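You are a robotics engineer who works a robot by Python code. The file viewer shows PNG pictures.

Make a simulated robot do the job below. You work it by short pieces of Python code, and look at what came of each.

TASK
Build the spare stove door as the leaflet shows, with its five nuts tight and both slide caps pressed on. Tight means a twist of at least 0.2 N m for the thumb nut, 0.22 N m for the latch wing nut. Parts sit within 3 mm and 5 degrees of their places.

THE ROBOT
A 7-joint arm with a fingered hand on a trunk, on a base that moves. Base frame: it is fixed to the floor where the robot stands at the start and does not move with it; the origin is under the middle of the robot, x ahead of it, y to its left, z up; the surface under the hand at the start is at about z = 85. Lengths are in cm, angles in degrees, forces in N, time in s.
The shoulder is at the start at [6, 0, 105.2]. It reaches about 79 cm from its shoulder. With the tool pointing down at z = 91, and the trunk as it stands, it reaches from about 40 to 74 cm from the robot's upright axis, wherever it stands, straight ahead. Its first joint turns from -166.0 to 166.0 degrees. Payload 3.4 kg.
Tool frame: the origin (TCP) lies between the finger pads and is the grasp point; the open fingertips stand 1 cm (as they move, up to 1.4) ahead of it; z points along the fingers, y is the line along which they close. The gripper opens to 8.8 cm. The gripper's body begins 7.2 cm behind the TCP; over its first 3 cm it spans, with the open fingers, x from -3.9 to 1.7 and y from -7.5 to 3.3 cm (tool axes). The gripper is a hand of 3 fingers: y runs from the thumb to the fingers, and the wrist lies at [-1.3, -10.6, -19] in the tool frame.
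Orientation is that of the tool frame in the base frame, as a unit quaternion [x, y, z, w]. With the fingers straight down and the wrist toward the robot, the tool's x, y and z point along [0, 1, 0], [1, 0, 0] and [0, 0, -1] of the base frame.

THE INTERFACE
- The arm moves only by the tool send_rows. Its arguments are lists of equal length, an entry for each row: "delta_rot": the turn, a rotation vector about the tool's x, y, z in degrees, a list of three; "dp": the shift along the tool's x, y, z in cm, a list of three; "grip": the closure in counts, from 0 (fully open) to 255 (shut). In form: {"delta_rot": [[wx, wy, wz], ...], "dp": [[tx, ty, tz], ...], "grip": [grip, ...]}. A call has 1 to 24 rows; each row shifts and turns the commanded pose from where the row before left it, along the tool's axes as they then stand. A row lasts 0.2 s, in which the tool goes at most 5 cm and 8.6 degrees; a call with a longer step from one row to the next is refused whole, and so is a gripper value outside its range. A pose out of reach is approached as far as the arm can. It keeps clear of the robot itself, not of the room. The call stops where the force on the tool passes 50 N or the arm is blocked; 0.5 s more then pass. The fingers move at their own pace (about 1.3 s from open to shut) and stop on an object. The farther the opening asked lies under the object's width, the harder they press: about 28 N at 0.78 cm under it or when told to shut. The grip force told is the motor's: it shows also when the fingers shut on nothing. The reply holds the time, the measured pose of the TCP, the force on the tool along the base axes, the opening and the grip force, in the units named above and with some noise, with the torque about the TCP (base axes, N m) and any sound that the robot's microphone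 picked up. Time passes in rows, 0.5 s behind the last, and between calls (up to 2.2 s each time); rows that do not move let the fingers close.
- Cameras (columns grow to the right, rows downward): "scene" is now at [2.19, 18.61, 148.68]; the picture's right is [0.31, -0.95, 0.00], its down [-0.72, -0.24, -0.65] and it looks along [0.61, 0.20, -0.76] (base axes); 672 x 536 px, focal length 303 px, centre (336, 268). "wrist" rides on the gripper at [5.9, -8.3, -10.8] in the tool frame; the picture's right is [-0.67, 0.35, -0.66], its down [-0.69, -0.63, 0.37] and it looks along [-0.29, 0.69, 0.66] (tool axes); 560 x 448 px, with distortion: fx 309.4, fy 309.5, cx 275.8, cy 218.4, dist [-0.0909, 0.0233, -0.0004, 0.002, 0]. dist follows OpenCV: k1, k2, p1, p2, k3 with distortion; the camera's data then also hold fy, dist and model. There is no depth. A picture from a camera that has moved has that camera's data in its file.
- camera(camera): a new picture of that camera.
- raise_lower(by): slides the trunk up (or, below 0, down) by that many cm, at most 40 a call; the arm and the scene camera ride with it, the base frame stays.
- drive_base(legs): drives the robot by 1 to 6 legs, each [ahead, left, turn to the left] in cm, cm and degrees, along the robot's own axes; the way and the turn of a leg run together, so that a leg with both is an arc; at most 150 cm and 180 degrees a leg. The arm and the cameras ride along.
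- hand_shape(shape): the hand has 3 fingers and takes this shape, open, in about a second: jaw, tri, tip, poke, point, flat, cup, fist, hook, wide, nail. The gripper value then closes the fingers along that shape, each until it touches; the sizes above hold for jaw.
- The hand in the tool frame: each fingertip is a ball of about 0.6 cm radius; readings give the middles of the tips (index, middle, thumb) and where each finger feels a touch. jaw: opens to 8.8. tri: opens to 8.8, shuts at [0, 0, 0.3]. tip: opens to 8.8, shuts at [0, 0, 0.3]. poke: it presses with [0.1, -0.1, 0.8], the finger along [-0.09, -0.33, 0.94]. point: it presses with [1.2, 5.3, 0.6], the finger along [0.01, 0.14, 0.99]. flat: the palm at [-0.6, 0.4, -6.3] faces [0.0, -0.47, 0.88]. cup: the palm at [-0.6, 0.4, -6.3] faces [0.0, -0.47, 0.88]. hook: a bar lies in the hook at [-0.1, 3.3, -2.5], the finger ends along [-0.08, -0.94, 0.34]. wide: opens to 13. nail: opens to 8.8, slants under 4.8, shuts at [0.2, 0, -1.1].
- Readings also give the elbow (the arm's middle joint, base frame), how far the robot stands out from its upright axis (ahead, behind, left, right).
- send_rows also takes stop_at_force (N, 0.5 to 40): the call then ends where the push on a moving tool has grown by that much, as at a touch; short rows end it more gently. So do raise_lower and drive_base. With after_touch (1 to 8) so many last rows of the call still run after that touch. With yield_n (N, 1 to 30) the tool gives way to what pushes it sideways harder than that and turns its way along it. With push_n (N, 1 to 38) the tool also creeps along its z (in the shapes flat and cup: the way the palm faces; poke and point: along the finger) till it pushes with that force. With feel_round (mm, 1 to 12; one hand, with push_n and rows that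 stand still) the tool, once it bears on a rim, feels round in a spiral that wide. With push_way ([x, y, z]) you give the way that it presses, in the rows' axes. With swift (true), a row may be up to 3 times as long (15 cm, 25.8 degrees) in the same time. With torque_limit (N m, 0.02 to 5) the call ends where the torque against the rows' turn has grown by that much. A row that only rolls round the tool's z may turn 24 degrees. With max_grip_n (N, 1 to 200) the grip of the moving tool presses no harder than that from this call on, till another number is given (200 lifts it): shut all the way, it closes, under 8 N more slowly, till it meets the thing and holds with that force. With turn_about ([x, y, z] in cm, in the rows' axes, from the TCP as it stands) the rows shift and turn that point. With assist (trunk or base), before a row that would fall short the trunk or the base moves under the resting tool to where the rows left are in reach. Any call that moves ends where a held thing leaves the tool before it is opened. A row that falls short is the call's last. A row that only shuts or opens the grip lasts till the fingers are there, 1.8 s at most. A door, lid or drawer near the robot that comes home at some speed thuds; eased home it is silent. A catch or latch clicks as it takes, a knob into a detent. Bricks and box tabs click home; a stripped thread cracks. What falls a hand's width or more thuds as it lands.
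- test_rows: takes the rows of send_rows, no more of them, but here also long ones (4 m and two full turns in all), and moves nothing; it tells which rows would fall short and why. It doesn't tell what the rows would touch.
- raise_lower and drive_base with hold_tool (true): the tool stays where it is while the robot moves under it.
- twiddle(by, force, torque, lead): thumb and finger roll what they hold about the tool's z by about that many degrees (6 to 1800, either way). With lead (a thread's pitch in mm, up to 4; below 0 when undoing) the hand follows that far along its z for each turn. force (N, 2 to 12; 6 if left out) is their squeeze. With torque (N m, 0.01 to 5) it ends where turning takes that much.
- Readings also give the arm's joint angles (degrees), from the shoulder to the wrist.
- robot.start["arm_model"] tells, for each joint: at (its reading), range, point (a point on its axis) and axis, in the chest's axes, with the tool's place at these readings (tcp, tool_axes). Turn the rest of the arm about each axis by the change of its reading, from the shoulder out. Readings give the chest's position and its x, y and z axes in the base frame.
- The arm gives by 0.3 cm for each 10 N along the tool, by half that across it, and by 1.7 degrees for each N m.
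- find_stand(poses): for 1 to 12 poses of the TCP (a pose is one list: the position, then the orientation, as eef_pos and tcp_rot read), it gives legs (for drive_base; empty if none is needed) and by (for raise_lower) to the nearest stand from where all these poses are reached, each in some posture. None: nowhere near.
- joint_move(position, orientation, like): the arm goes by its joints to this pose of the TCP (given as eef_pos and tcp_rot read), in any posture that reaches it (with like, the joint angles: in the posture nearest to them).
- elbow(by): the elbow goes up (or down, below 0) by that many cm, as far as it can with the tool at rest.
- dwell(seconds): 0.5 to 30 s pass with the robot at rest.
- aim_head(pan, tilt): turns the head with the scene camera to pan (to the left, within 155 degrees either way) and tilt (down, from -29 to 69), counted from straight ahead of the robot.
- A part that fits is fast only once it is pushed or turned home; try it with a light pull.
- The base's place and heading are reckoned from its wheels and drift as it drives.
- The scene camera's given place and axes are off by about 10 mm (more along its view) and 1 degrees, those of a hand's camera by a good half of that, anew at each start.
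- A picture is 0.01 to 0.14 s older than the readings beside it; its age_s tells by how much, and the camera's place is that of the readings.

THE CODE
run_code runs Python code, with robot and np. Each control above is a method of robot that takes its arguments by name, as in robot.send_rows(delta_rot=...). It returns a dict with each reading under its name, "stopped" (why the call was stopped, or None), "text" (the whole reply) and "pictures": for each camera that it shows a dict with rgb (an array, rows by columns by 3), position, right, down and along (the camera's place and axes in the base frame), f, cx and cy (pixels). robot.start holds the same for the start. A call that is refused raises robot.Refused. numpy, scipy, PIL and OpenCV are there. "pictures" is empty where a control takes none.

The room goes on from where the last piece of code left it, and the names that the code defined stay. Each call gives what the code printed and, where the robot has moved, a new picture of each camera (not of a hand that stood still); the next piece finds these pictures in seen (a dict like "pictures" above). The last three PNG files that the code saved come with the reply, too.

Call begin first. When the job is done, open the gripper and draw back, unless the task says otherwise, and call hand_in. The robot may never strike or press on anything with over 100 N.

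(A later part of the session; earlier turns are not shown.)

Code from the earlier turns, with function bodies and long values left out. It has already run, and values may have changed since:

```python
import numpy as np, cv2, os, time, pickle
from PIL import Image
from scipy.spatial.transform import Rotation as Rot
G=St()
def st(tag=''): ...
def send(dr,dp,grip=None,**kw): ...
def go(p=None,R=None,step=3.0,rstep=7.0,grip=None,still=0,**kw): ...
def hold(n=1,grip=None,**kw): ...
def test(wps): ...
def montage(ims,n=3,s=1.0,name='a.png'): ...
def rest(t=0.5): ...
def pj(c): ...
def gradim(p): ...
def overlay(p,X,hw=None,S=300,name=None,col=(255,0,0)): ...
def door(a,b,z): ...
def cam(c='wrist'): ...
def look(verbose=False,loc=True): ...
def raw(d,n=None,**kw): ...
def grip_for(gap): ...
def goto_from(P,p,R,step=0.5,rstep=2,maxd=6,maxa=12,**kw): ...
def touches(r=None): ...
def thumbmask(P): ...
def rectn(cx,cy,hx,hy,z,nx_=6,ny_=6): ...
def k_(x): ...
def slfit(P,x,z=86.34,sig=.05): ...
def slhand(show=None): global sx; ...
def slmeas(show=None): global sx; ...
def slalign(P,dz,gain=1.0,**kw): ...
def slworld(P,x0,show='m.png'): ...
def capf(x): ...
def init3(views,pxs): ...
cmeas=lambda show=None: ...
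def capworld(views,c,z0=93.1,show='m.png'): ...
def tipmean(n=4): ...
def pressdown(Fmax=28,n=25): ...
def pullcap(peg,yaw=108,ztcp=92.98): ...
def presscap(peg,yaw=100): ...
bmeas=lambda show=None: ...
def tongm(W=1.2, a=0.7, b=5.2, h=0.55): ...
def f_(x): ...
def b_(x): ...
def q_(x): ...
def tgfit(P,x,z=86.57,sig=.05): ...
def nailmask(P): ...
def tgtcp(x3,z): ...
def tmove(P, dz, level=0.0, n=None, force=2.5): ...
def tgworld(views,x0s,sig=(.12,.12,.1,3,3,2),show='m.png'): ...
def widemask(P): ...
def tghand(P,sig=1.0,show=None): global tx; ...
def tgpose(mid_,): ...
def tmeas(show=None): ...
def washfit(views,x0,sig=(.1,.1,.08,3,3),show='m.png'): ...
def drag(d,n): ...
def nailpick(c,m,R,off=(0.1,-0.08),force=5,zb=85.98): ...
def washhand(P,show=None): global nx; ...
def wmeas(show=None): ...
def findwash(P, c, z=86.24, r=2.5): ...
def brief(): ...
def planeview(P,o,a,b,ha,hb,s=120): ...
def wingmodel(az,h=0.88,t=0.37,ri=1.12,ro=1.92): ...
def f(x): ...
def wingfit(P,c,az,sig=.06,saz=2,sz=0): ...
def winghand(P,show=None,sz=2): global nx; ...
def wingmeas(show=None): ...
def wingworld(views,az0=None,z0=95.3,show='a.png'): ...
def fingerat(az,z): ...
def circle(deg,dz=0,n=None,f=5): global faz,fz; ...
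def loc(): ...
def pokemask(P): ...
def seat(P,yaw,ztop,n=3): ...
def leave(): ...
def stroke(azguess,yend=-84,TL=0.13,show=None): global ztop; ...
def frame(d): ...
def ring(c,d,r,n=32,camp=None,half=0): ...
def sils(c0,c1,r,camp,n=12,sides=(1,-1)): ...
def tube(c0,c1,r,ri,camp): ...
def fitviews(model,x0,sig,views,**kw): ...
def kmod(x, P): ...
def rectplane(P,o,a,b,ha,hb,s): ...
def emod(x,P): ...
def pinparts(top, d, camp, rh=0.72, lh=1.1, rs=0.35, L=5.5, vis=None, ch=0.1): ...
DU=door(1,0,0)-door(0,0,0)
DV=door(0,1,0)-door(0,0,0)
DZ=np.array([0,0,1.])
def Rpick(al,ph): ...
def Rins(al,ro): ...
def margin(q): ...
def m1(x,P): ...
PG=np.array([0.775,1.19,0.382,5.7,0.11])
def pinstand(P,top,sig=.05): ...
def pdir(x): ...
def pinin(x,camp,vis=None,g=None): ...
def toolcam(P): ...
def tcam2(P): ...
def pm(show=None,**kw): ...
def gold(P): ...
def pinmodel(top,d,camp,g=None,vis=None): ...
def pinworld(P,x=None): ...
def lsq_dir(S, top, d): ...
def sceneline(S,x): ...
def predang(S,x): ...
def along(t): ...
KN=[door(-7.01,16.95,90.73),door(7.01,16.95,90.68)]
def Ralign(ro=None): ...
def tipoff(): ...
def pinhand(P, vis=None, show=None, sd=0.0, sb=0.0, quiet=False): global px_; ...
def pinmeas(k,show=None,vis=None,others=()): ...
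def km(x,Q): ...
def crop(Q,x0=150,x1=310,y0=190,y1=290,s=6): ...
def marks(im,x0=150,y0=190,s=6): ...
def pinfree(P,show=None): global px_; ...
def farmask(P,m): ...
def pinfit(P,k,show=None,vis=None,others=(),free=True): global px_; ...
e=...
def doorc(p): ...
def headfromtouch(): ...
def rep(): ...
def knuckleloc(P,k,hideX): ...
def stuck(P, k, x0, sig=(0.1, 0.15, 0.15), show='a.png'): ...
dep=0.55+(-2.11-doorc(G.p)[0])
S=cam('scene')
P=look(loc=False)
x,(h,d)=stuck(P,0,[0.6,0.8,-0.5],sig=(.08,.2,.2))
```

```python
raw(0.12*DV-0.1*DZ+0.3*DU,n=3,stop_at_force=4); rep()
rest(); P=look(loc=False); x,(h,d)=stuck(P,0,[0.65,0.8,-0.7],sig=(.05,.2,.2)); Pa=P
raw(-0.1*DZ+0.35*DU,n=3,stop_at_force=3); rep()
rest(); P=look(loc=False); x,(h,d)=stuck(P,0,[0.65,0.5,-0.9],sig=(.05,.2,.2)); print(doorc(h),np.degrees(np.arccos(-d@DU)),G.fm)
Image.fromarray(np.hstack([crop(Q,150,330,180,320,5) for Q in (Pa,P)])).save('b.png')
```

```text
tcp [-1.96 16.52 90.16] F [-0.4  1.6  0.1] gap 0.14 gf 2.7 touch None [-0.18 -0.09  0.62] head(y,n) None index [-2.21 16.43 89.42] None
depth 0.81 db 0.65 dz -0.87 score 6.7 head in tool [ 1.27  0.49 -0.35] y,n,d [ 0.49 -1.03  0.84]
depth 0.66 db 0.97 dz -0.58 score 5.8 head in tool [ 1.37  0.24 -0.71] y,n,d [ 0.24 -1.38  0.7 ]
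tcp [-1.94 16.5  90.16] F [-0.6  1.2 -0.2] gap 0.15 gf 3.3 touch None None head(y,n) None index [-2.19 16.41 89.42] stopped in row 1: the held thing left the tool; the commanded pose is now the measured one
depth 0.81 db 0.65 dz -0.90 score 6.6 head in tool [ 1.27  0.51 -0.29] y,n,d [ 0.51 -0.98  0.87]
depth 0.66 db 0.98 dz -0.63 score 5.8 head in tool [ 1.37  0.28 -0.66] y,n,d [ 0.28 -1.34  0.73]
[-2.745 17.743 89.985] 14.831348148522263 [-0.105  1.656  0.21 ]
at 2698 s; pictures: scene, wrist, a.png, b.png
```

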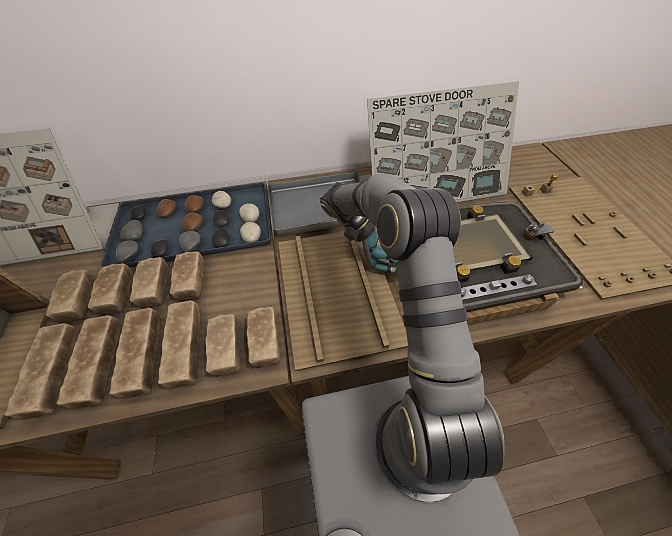

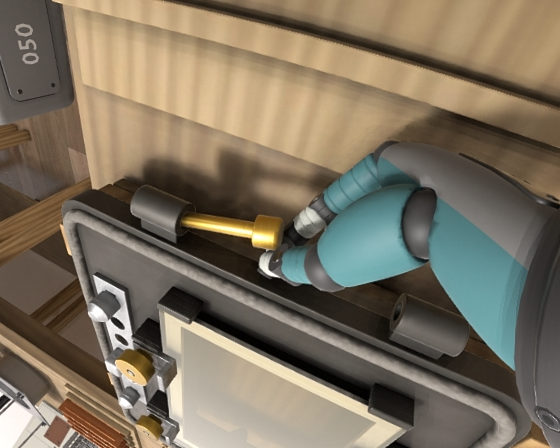

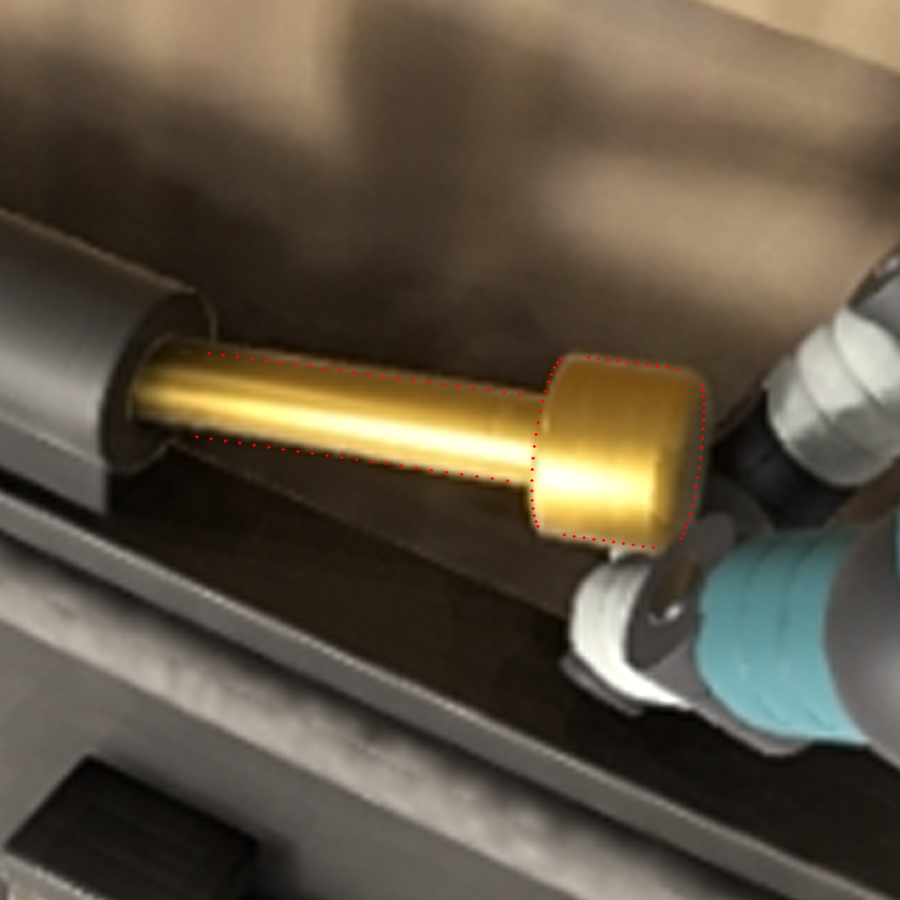

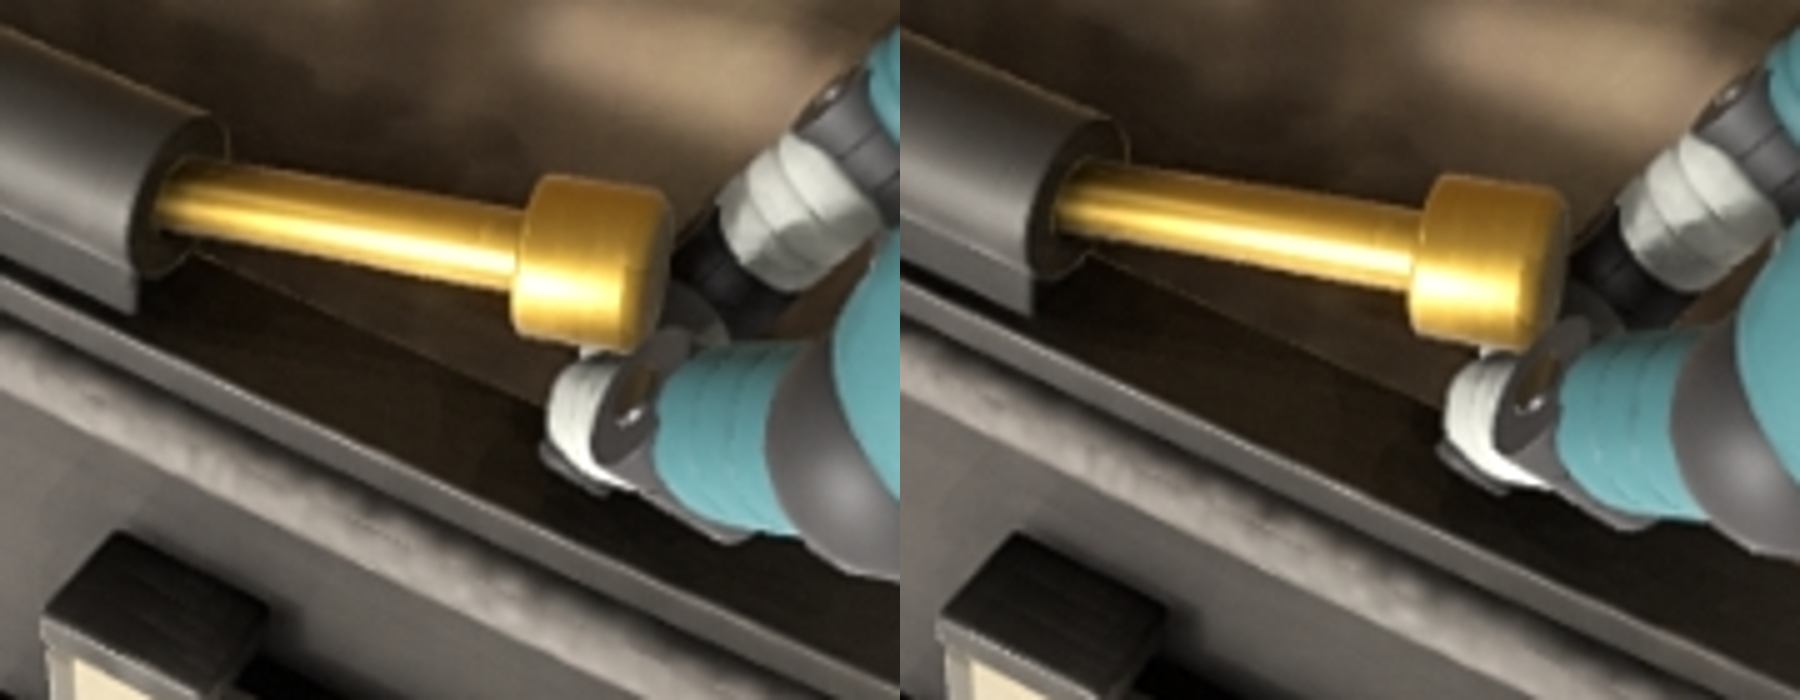

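```python
raw(0.12*DV+0.45*DU,n=4); rep()
rest(); P=look(loc=False); x,(h,d)=stuck(P,0,[0.68,0.8,-0.8],sig=(.05,.2,.2)); Pa=P
raw(0.1*DV+0.5*DU,n=4); rep()
rest(); P=look(loc=False); x,(h,d)=stuck(P,0,[0.68,0.5,-0.9],sig=(.05,.25,.2)); print(doorc(h),np.degrees(np.arccos(-d@DU)),G.fm)
Image.fromarray(np.hstack([crop(Q,130,330,170,320,4) for Q in (Pa,P)])).save('b.png')
```

```text
tcp [-1.38 16.8  90.22] F [-0.1  0.  -0.1] gap 0.0 gf 3.6 touch None None head(y,n) None index [-1.57 16.77 89.61] None
depth 0.76 db 0.58 dz -1.06 score 6.5 head in tool [1.41 0.72 0.23] y,n,d [ 0.72 -0.64  1.31]
depth 0.57 db 0.97 dz -0.67 score 5.9 head in tool [ 1.53  0.38 -0.23] y,n,d [ 0.38 -1.09  1.11]
tcp [-0.96 16.85 90.12] F [ 0.   0.  -0.6] gap 0.0 gf 3.8 touch None None head(y,n) None index [-1.15 16.82 89.51] None
depth 0.81 db 0.52 dz -1.13 score 6.6 head in tool [1.86 0.76 0.58] y,n,d [ 0.76 -0.62  1.87]
depth 0.56 db 0.98 dz -0.63 score 6.1 head in tool [1.96 0.32 0.  ] y,n,d [ 0.32 -1.15  1.6 ]
[-2.721 17.711 89.842] 15.152703201293038 [-0.125 -0.013  0.2  ]
at 2702 s; pictures: scene, wrist, a.png, b.png
```

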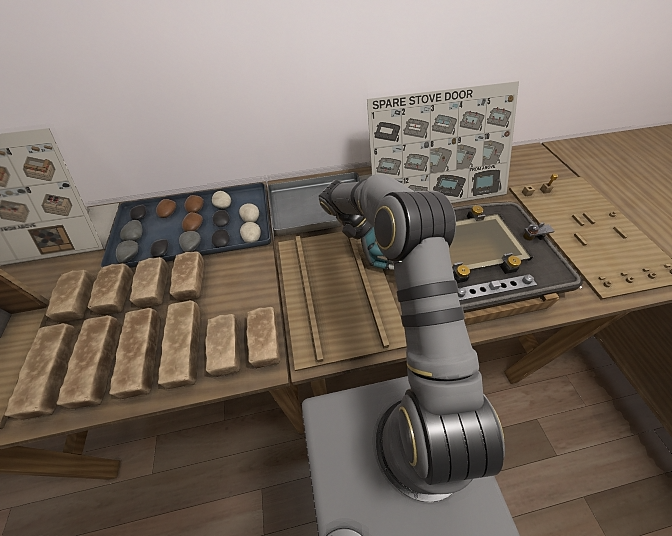

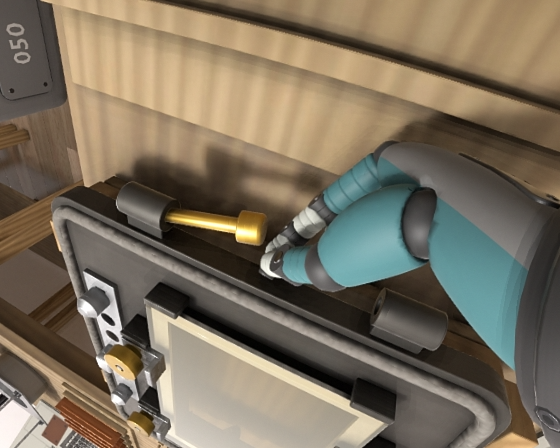

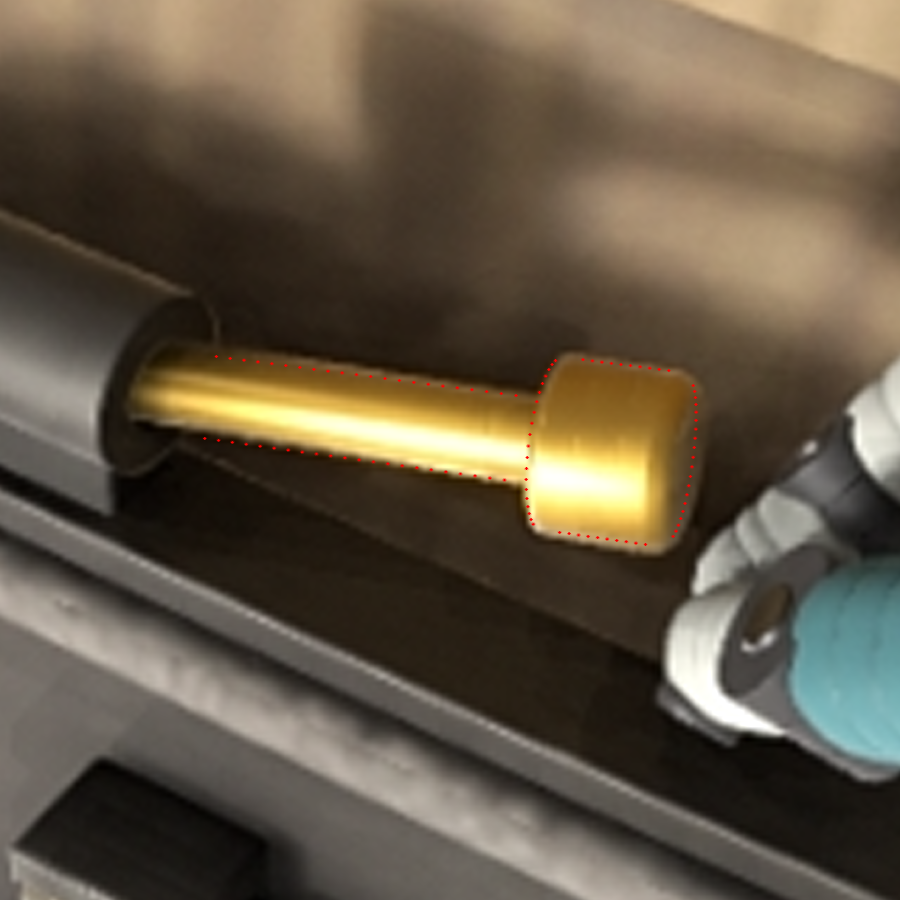

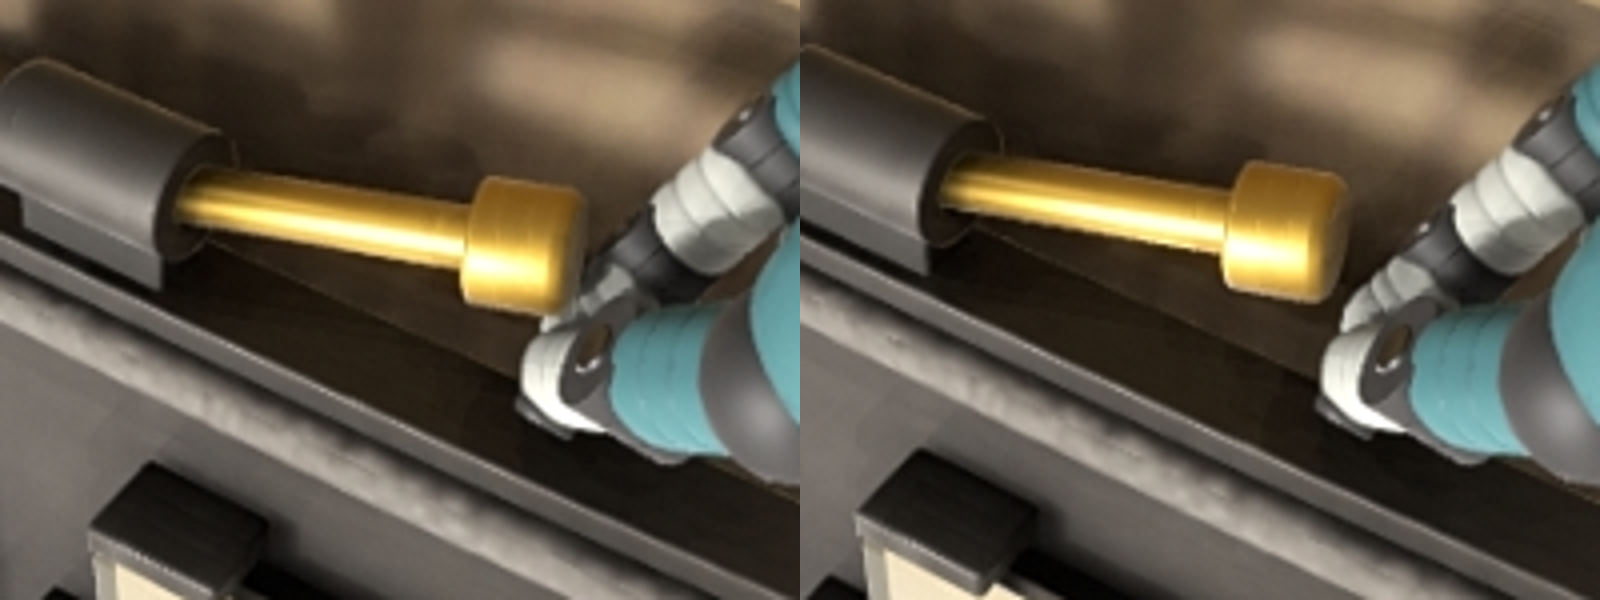

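```python
Pv1=P; Rp=Rins(54,62)
hold(1,grip=grip_for(0.8)); 
go(door(0.0,18.2,90.5),Rp,step=0.5,rstep=4,stop_at_force=3); rest(); P=look(loc=False); print(G.tips,G.gap)
def stuck2(views,k,x0,sig=(.08,.15,.15),show='a.png'):
    for Q in views:
        if 'K' not in Q: knuckleloc(Q,k,np.vstack([ring(KN[k]+0.1*DU,DU,0.5)[0],ring(KN[k]+(5.7-x0[0])*DU+x0[1]*DV+x0[2]*DZ,DU,1.0)[0]]))
    def geo(x,K):
        Lh=PG[3]-0.6-x[0]; v=x[1]*DV+x[2]*DZ; h=K+v+DU*np.sqrt(Lh**2-v@v); return h,(K-h)/Lh
    vis=max(1.6,5.7-x0[0]-0.5)
    def md(x,Q): h,d=geo(x,Q['K']); return pinmodel(h-0.6*d,d,Q['position'],vis=vis)
    out=[]
    for f in (gold,dict):
        Qs=[f(Q) for Q in views]
        for Q in Qs: gradim(Q); Q['mask']=thumbmask(Q)
        x,s=fitviews(md,x0,sig,Qs,it=14,n=50); out.append(x); print('depth %.2f db %.2f dz %.2f score %.1f'%(*x,s))
    x=np.mean(out,0)
    if show: montage([overlay(Q,md(x,Q)[0],S=700,hw=80) for Q in views],len(views),1,show)
    return x,geo(x,views[-1]['K'])
x,(h,d)=stuck2([Pv1,P],0,[0.62,0.85,-0.75]); print(doorc(h),doorc(P['tp']),P['dx'])
```

```text
[[ 0.06  0.9   0.29]
 [-0.78 -0.25 -4.01]
 [ 0.05 -1.18  0.27]] 0.89
depth 0.71 db 0.75 dz -0.90 score 6.6
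depth 0.62 db 0.85 dz -0.74 score 6.0
[-2.701 17.732 89.918] [-0.064 18.019 90.567] [ 0.004  0.071  0.013 -0.049  0.1    0.019]
at 2705 s; pictures: scene, wrist, a.png
```

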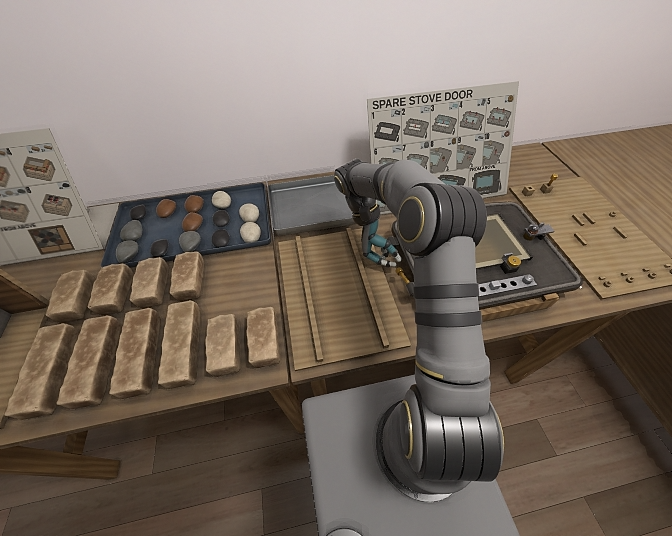

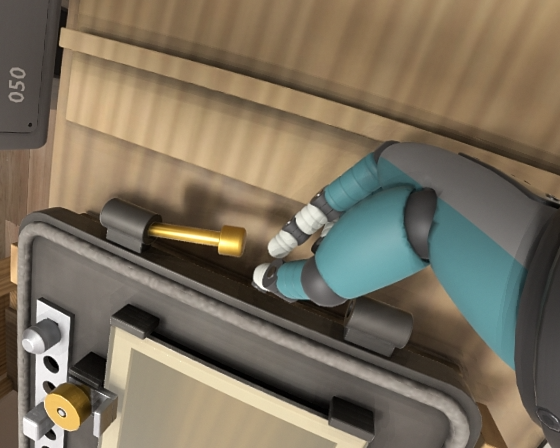

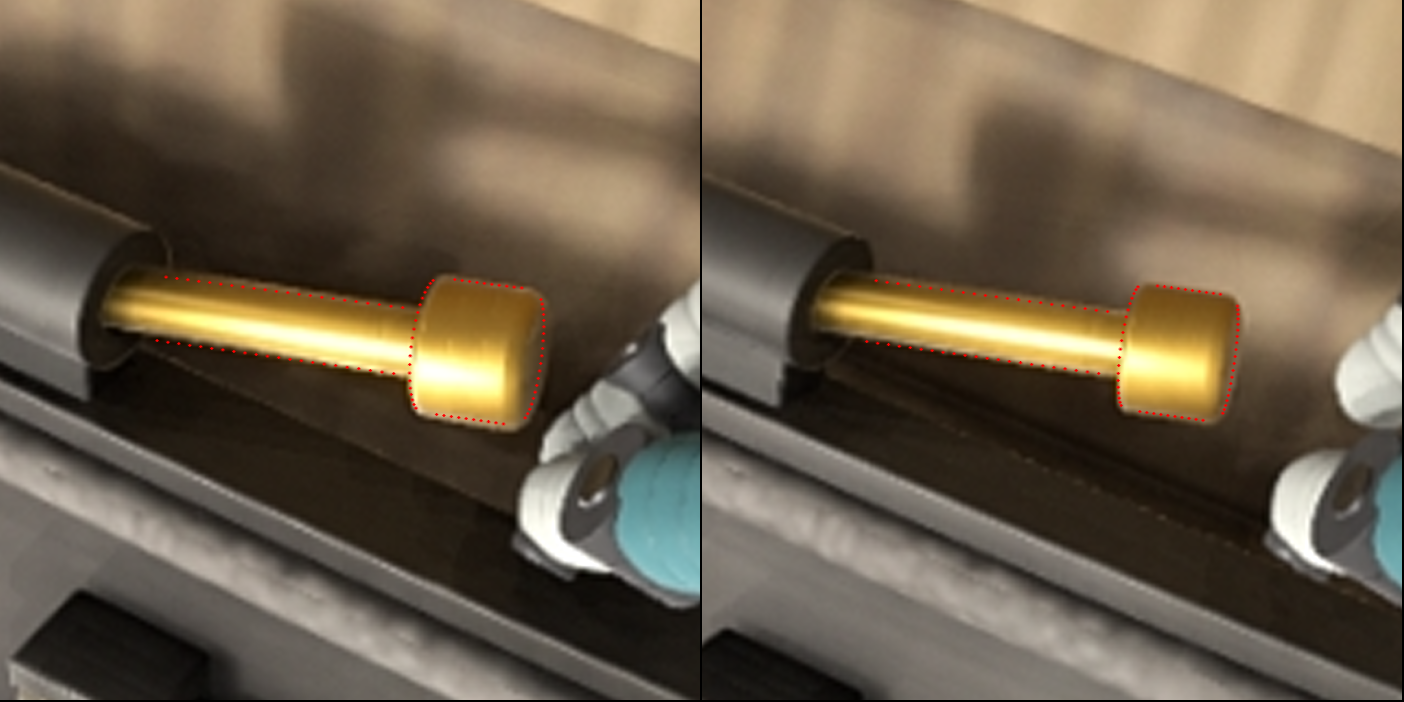

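```python
mid=(G.tips[0]+G.tips[2])/2; K=P['K']; E=h-0.6*d; LE=np.linalg.norm(E-K)
ax=np.cross(-DU,d); ang=np.arcsin(np.linalg.norm(ax)); ax/=np.linalg.norm(ax)
def vpose(f,L):
    Q=Rot.from_rotvec(ax*ang*f).as_matrix(); R=Q@Rp; return K+(Q@DU)*L-R@mid,R
print(LE,np.degrees(ang),test([vpose(1,LE+1.0),vpose(0,LE),vpose(0,1.7)]))
goto_from(P,*vpose(1,LE+0.9),step=0.4,rstep=3,stop_at_force=2.5); rest(); P=look(loc=False)
x,(h,d2)=stuck2([P],0,x,sig=(.02,.04,.04),show=None); e=(h-1.5*d2)-(P['tp']+P['tR']@mid); print('err',(P['tR'].T@e).round(2),touches())
off=P['K']-K; raw(e+0.35*d2,n=2,stop_at_force=2.5); rep()
P=look(loc=False); Image.fromarray(crop(P,130,330,170,320,6)).save('a.png')
```

```text
5.0446695655177916 14.98145272633364 every row is in reach
fingertips at the last pose, as now bent (base frame): [[33.2, 62.5, 89.8], [35.5, 65.6, 92.2], [33.6, 61.6, 91.5]]
Traceback (most recent call last):
  File "code298", line 6, in <module>
    goto_from(P,*vpose(1,LE+0.9),step=0.4,rstep=3,stop_at_force=2.5); rest(); P=look(loc=False)
    ~~~~~~~~~^^^^^^^^^^^^^^^^^^^^^^^^^^^^^^^^^^^^^^^^^^^^^^^^^^^^^^^
  File "code81", line 14, in goto_from
    assert a<=maxa and d<=maxd, ('move too large',d,a)
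           ^^^^^^^^^^^^^^^^^^^
AssertionError: ('move too large', np.float64(1.4561912615784622), np.float64(14.995325229820153))
at 2705 s; pictures: scene, wrist
```

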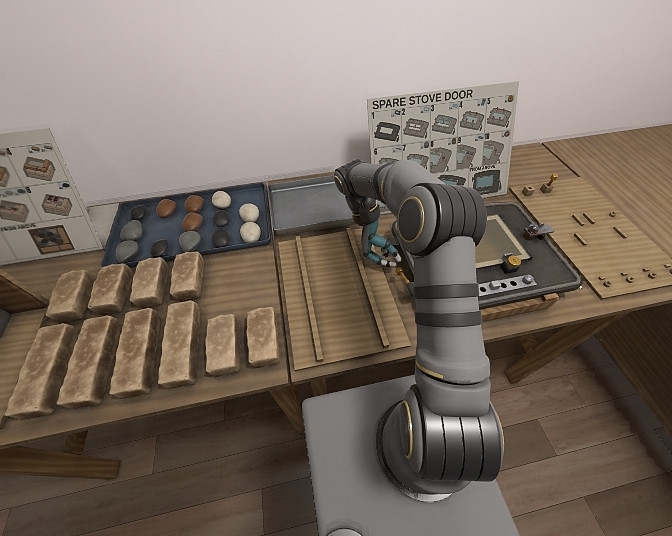

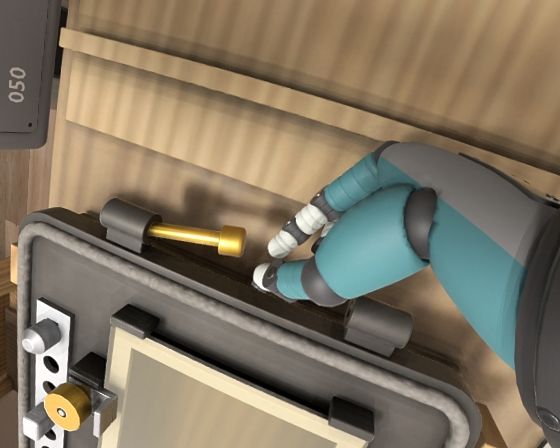

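```python
p_,R_=vpose(1,LE+0.9)
for q in ([0,3.9,-4.5],[-2.4,3.5,-7],[-3.9,3.3,-7.2],[-3.9,3.3,-10.2],[1.7,3.3,-10.2],[5.9,-8.3,-10.8],[-1.3,-10.6,-19]): print(q,(p_+R_@q).round(1))
assert min((p_+R_@q)[2] for q in ([0,3.9,-4.5],[-3.9,3.3,-7.2],[-3.9,3.3,-10.2]))>86.6
goto_from(P,p_,R_,step=0.4,rstep=3,stop_at_force=2.5,maxa=20); st(); rest(); P=look(loc=False)
x,(h,d2)=stuck2([P],0,x,sig=(.02,.04,.04),show=None); e=(h-1.5*d2)-(P['tp']+P['tR']@mid); print('err',(P['tR'].T@e).round(2),touches()); assert np.abs(e).max()<0.4
raw(e+0.35*d2,n=2,stop_at_force=2.5); rep()
P=look(loc=False); Image.fromarray(crop(P,130,330,170,320,6)).save('a.png')
```

```text
[0, 3.9, -4.5] [60.2 51.7 87.5]
[-2.4, 3.5, -7] [63.6 52.6 87.5]
[-3.9, 3.3, -7.2] [65.  52.1 87.1]
[-3.9, 3.3, -10.2] [66.5 54.6 87.9]
[1.7, 3.3, -10.2] [61.9 56.7 90.3]
[5.9, -8.3, -10.8] [ 61.6  53.6 102.2]
[-1.3, -10.6, -19] [ 72.3  56.4 103.4]
 p [58.83 46.39 89.46] yaw 118.3 tilt 74.2 F [-0.7 -0.3 -0.6] T [ 0.01 -0.    0.  ] gap 0.89 gf 0.0 stop: None 
depth 0.73 db 0.74 dz -0.82 score 7.3
depth 0.65 db 0.84 dz -0.70 score 6.0
err [-0.   -0.16 -0.13] [None, None, None]
tcp [-1.21 18.28 89.62] F [-0.5 -0.4 -0.2] gap 0.89 gf 0.0 touch None None head(y,n) None index [-1.63 18.47 88.79] None
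at 2708 s; pictures: scene, wrist, a.png
```

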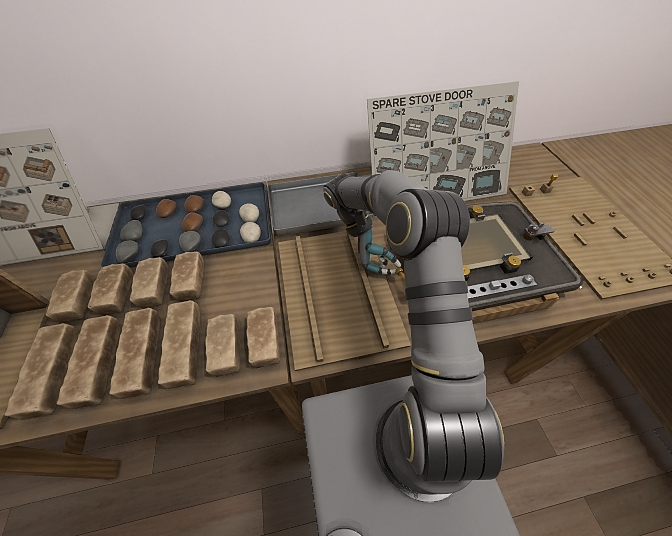

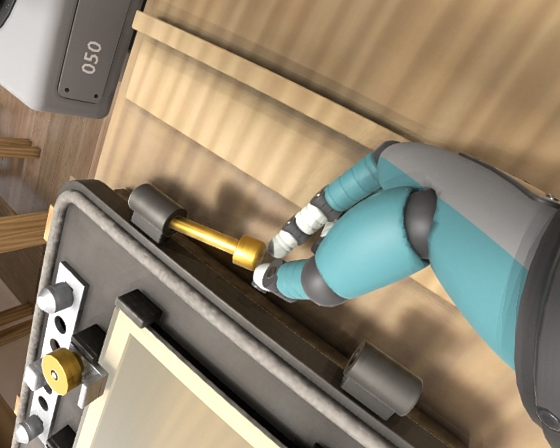

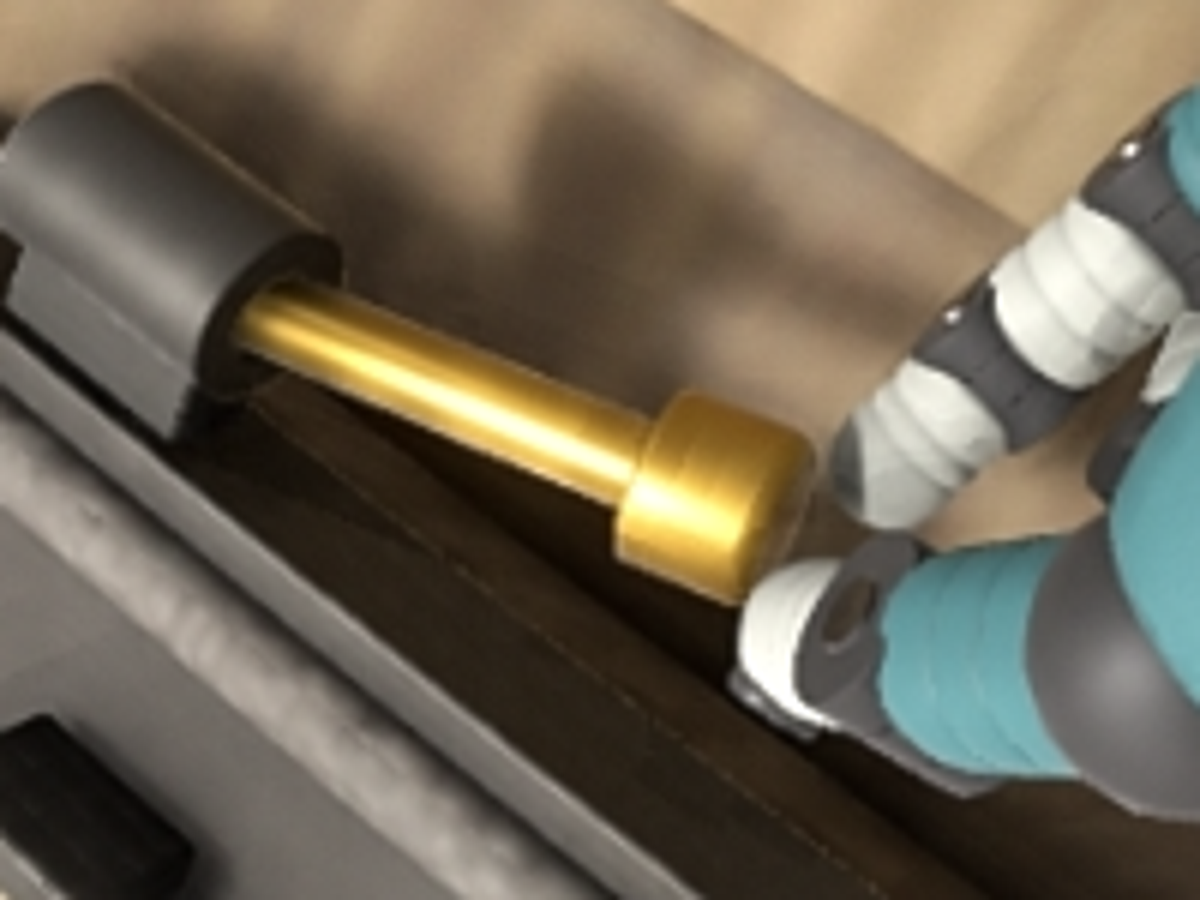

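```python
def follow(poses,**kw):
    dr=[];dp=[]
    for (p0,R0),(p1,R1) in zip(poses[:-1],poses[1:]):
        dp.append((R0.T@(p1-p0)).tolist()); dr.append(np.degrees(Rot.from_matrix(R0.T@R1).as_rotvec()).tolist())
    return send(dr,dp,**kw)
L0=LE+0.6
follow([vpose(f,L0-s) for f,s in ((1,0),(1,0.15),(0.97,0.3),(0.88,0.42),(0.76,0.54),(0.63,0.66),(0.5,0.78))],stop_at_force=5); rep()
rest(); P=look(loc=False); x,(h,d2)=stuck2([P],0,[1.1,0.4,-0.4],sig=(.15,.15,.15)); print(G.fm,(P['tR'].T@(h-0.6*d2-P['tp'])-mid).round(2))
```

```text
tcp [-1.87 17.69 90.32] F [ 0.7 -0.6  0. ] gap 0.8 gf 0.1 touch [0.41 0.71 0.74] None head(y,n) None index [-2.2  17.98 89.32] None
depth 1.18 db 0.04 dz -0.42 score 7.5
depth 0.85 db 0.36 dz 0.07 score 6.1
[ 0.268 -0.111 -0.18 ] [ 0.13 -0.07  0.32]
at 2710 s; pictures: scene, wrist, a.png
```

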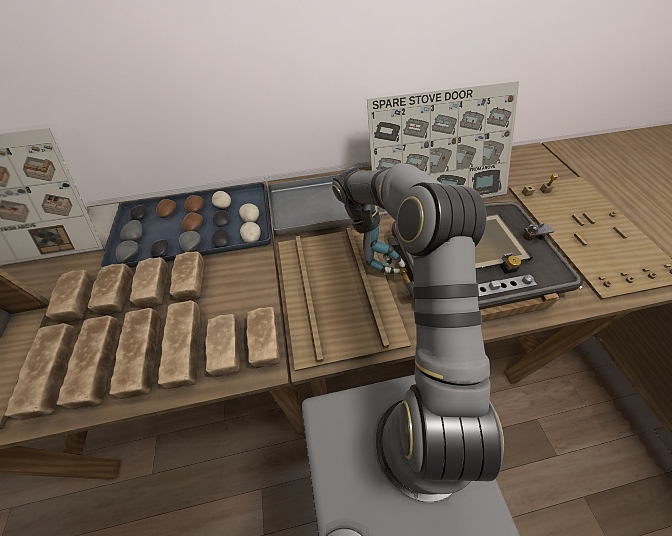

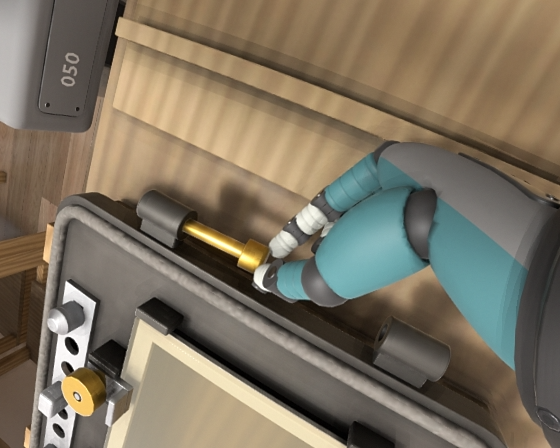

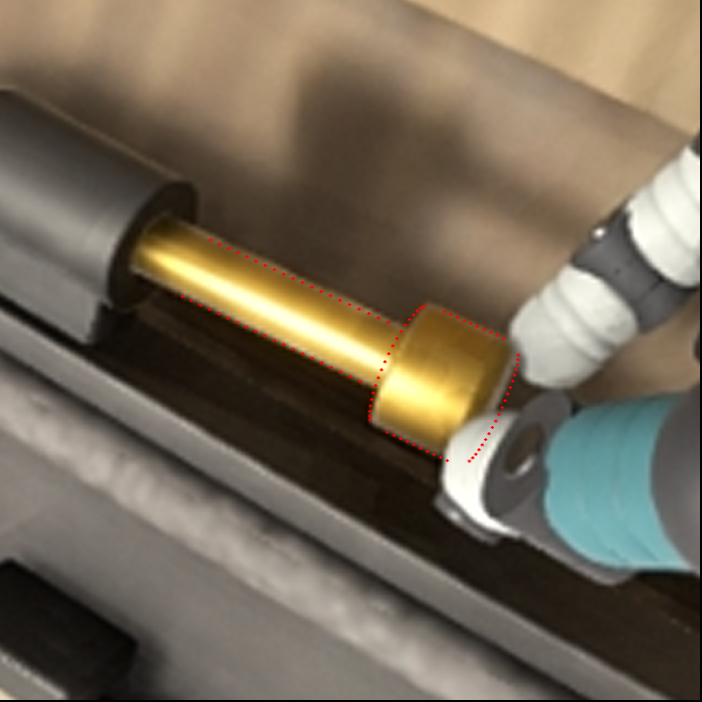

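```python
follow([vpose(f,L0-s) for f,s in ((0.5,0.78),(0.42,1.0),(0.33,1.25),(0.24,1.5),(0.16,1.75),(0.08,2.0),(0.0,2.25))],stop_at_force=5); rep()
if not G.r['stopped']: raw(-0.9*DU,n=5,stop_at_force=5); rep()
rest(); P=look(loc=False); x,(h,d2)=stuck2([P],0,[3.3,0.0,-0.03],sig=(.15,.03,.03)); print(G.fm,G.r.get('heard'),(P['tR'].T@(h-0.6*d2-P['tp'])-mid).round(2))
```

```text
tcp [-3.32 17.02 90.83] F [ 1.4  2.2 -0.3] gap 0.77 gf 0.1 touch [0.03 0.69 0.47] [-0.1  -0.76  0.31] head(y,n) [-0.05  0.62] index [-3.62 17.26 89.69] None
tcp [-4.15 17.37 90.88] F [0.8 3.1 0.3] gap 1.12 gf 4.2 touch [0.02 0.83 0.39] [-0.1  -0.85  0.42] head(y,n) [-0.01  0.35] index [-4.36 17.69 89.81] None
depth 2.96 db 0.09 dz -0.12 score 4.2
depth 3.50 db 0.09 dz 0.01 score 3.7
[1.434 1.95  0.07 ] None [0.05 0.26 0.18]
at 2714 s; pictures: scene, wrist, a.png
```

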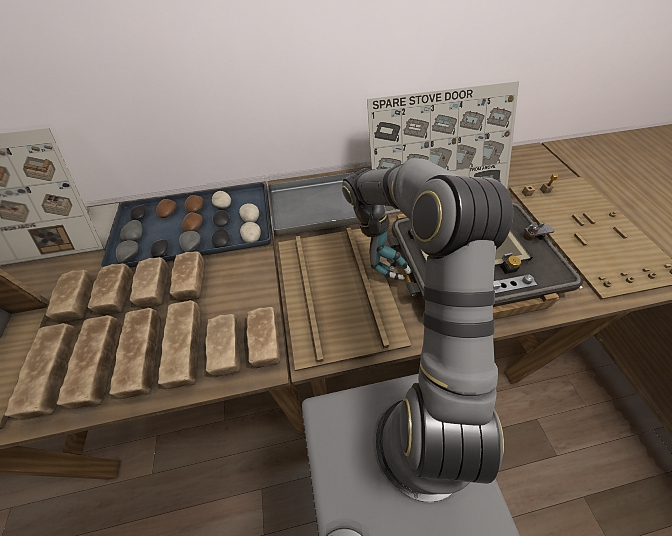

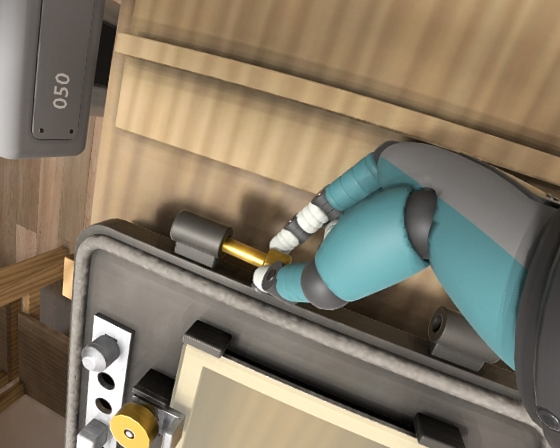

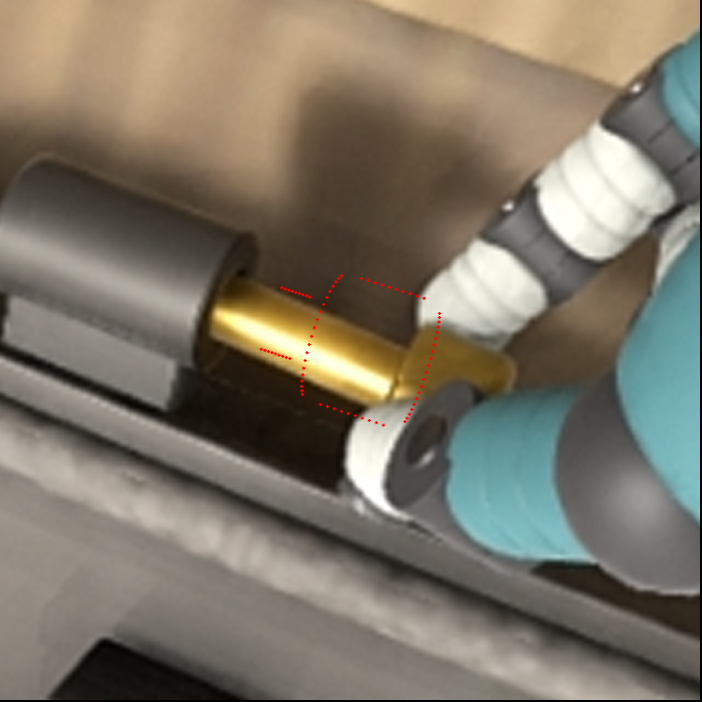

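```python
hold(1,grip=grip_for(2.3)); rep()
raw(0.1*DV+0.1*DZ+2.4*DU,n=5,stop_at_force=3); rep()
hold(2,grip=grip_for(0.1),max_grip_n=10); print(G.tips,G.gap)
rest(); P=look(loc=False); x,(h,d2)=stuck2([P],0,[2.1,-0.05,-0.1],sig=(.2,.08,.08)); print(doorc(h),doorc(P['tp']),doorc(P['K']))
```

```text
tcp [-4.13 17.18 90.76] F [ 0.1 -0.   0.2] gap 2.21 gf 0.1 touch None None head(y,n) None index [-4.33 17.7  88.99] None
tcp [-1.77 17.26 90.98] F [-0.7 -0.8  0.2] gap 2.21 gf 0.1 touch None None head(y,n) None index [-1.97 17.78 89.21] None
[[ 0.17  0.21  0.3 ]
 [-0.69 -0.3  -4.2 ]
 [-0.1  -0.57  0.2 ]] 0.01
depth 2.29 db -0.17 dz -0.35 score 7.2
depth 2.16 db 0.00 dz -0.09 score 5.8
[-4.101 16.873 90.504] [-1.88  17.304 91.058] [-6.976 16.957 90.727]
at 2719 s; pictures: scene, wrist, a.png
```

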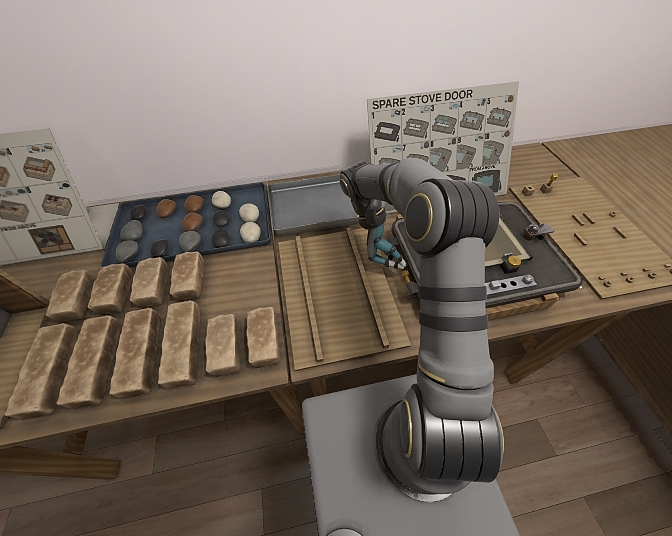

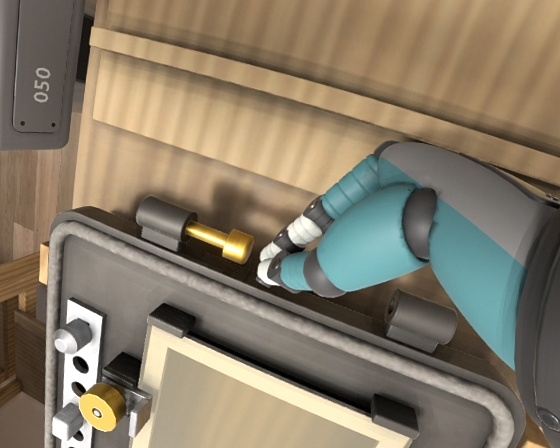

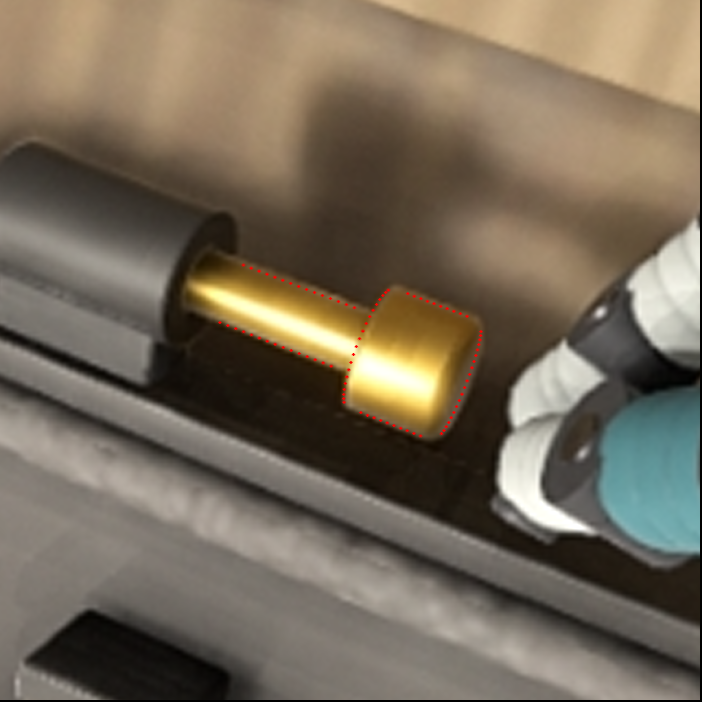

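```python
K=P['K']; ip=G.tips[0]*0.8+G.tips[2]*0.2
tg=K+(5.7-2.2+0.85)*DU-0.04*DZ-P['tR']@ip
raw(tg-P['tp'],n=2,stop_at_force=2); rest(); P=look(loc=False); knuckleloc(P,0,np.vstack([ring(KN[0]+0.1*DU,DU,0.5)[0],ring(KN[0]+3.5*DU,DU,1.0)[0]])); e=P['tp']+P['tR']@ip-P['K']; print(e@np.c_[DU,DV,DZ])
raw(-(e@DV)*DV*0.7-(e[2]+0.04)*DZ*0.7-0.1*DU,n=1)
for k in range(8):
    raw(-0.4*DU,n=2,stop_at_force=5); rep()
    if G.r.get('heard'): print(G.r['heard'])
    if G.r['stopped'] or np.linalg.norm(G.f)>6: break
rest(); P=look(loc=False); print(G.fm); Image.fromarray(crop(P,130,330,170,320,6)).save('a.png')
```

```text
[ 4.384 -0.008 -0.058]
tcp [-2.77 17.02 90.59] F [ 0.   0.  -0.5] gap 0.01 gf 9.7 touch None None head(y,n) None index [-3.07 16.9  90.36] None
tcp [-3.11 17.09 90.61] F [0.  0.1 0.9] gap 0.01 gf 9.6 touch None None head(y,n) None index [-3.4  16.97 90.38] None
tcp [-3.61 17.24 90.54] F [-0.2 -0.8 -0.4] gap 0.01 gf 10.2 touch None None head(y,n) None index [-3.91 17.11 90.31] None
tcp [-3.91 17.01 90.47] F [ 0.4  0.2 -0.1] gap 0.01 gf 9.9 touch None None head(y,n) None index [-4.21 16.89 90.24] None
tcp [-4.43 17.22 90.6 ] F [ 0.   0.  -0.7] gap 0.01 gf 9.9 touch None None head(y,n) None index [-4.73 17.1  90.37] None
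tcp [-4.88 17.24 90.5 ] F [-0.3  0.1 -0.3] gap 0.01 gf 9.9 touch None None head(y,n) None index [-5.18 17.11 90.27] None
tcp [-5.14 17.19 90.62] F [ 3.9 -1.2  0.8] gap 0.01 gf 9.9 touch None None head(y,n) None index [-5.43 17.06 90.39] None
tcp [-5.26 17.11 90.53] F [ 5.7 -0.3 -1.9] gap 0.01 gf 10.0 touch None None head(y,n) None index [-5.56 17.06 90.24] stopped in row 2: the force on the tool changed by as much as was asked; the commanded pose now lies on the row's line, as far along as the tool got
[ 5.077 -0.206 -1.56 ]
at 2729 s; pictures: scene, wrist, a.png
```

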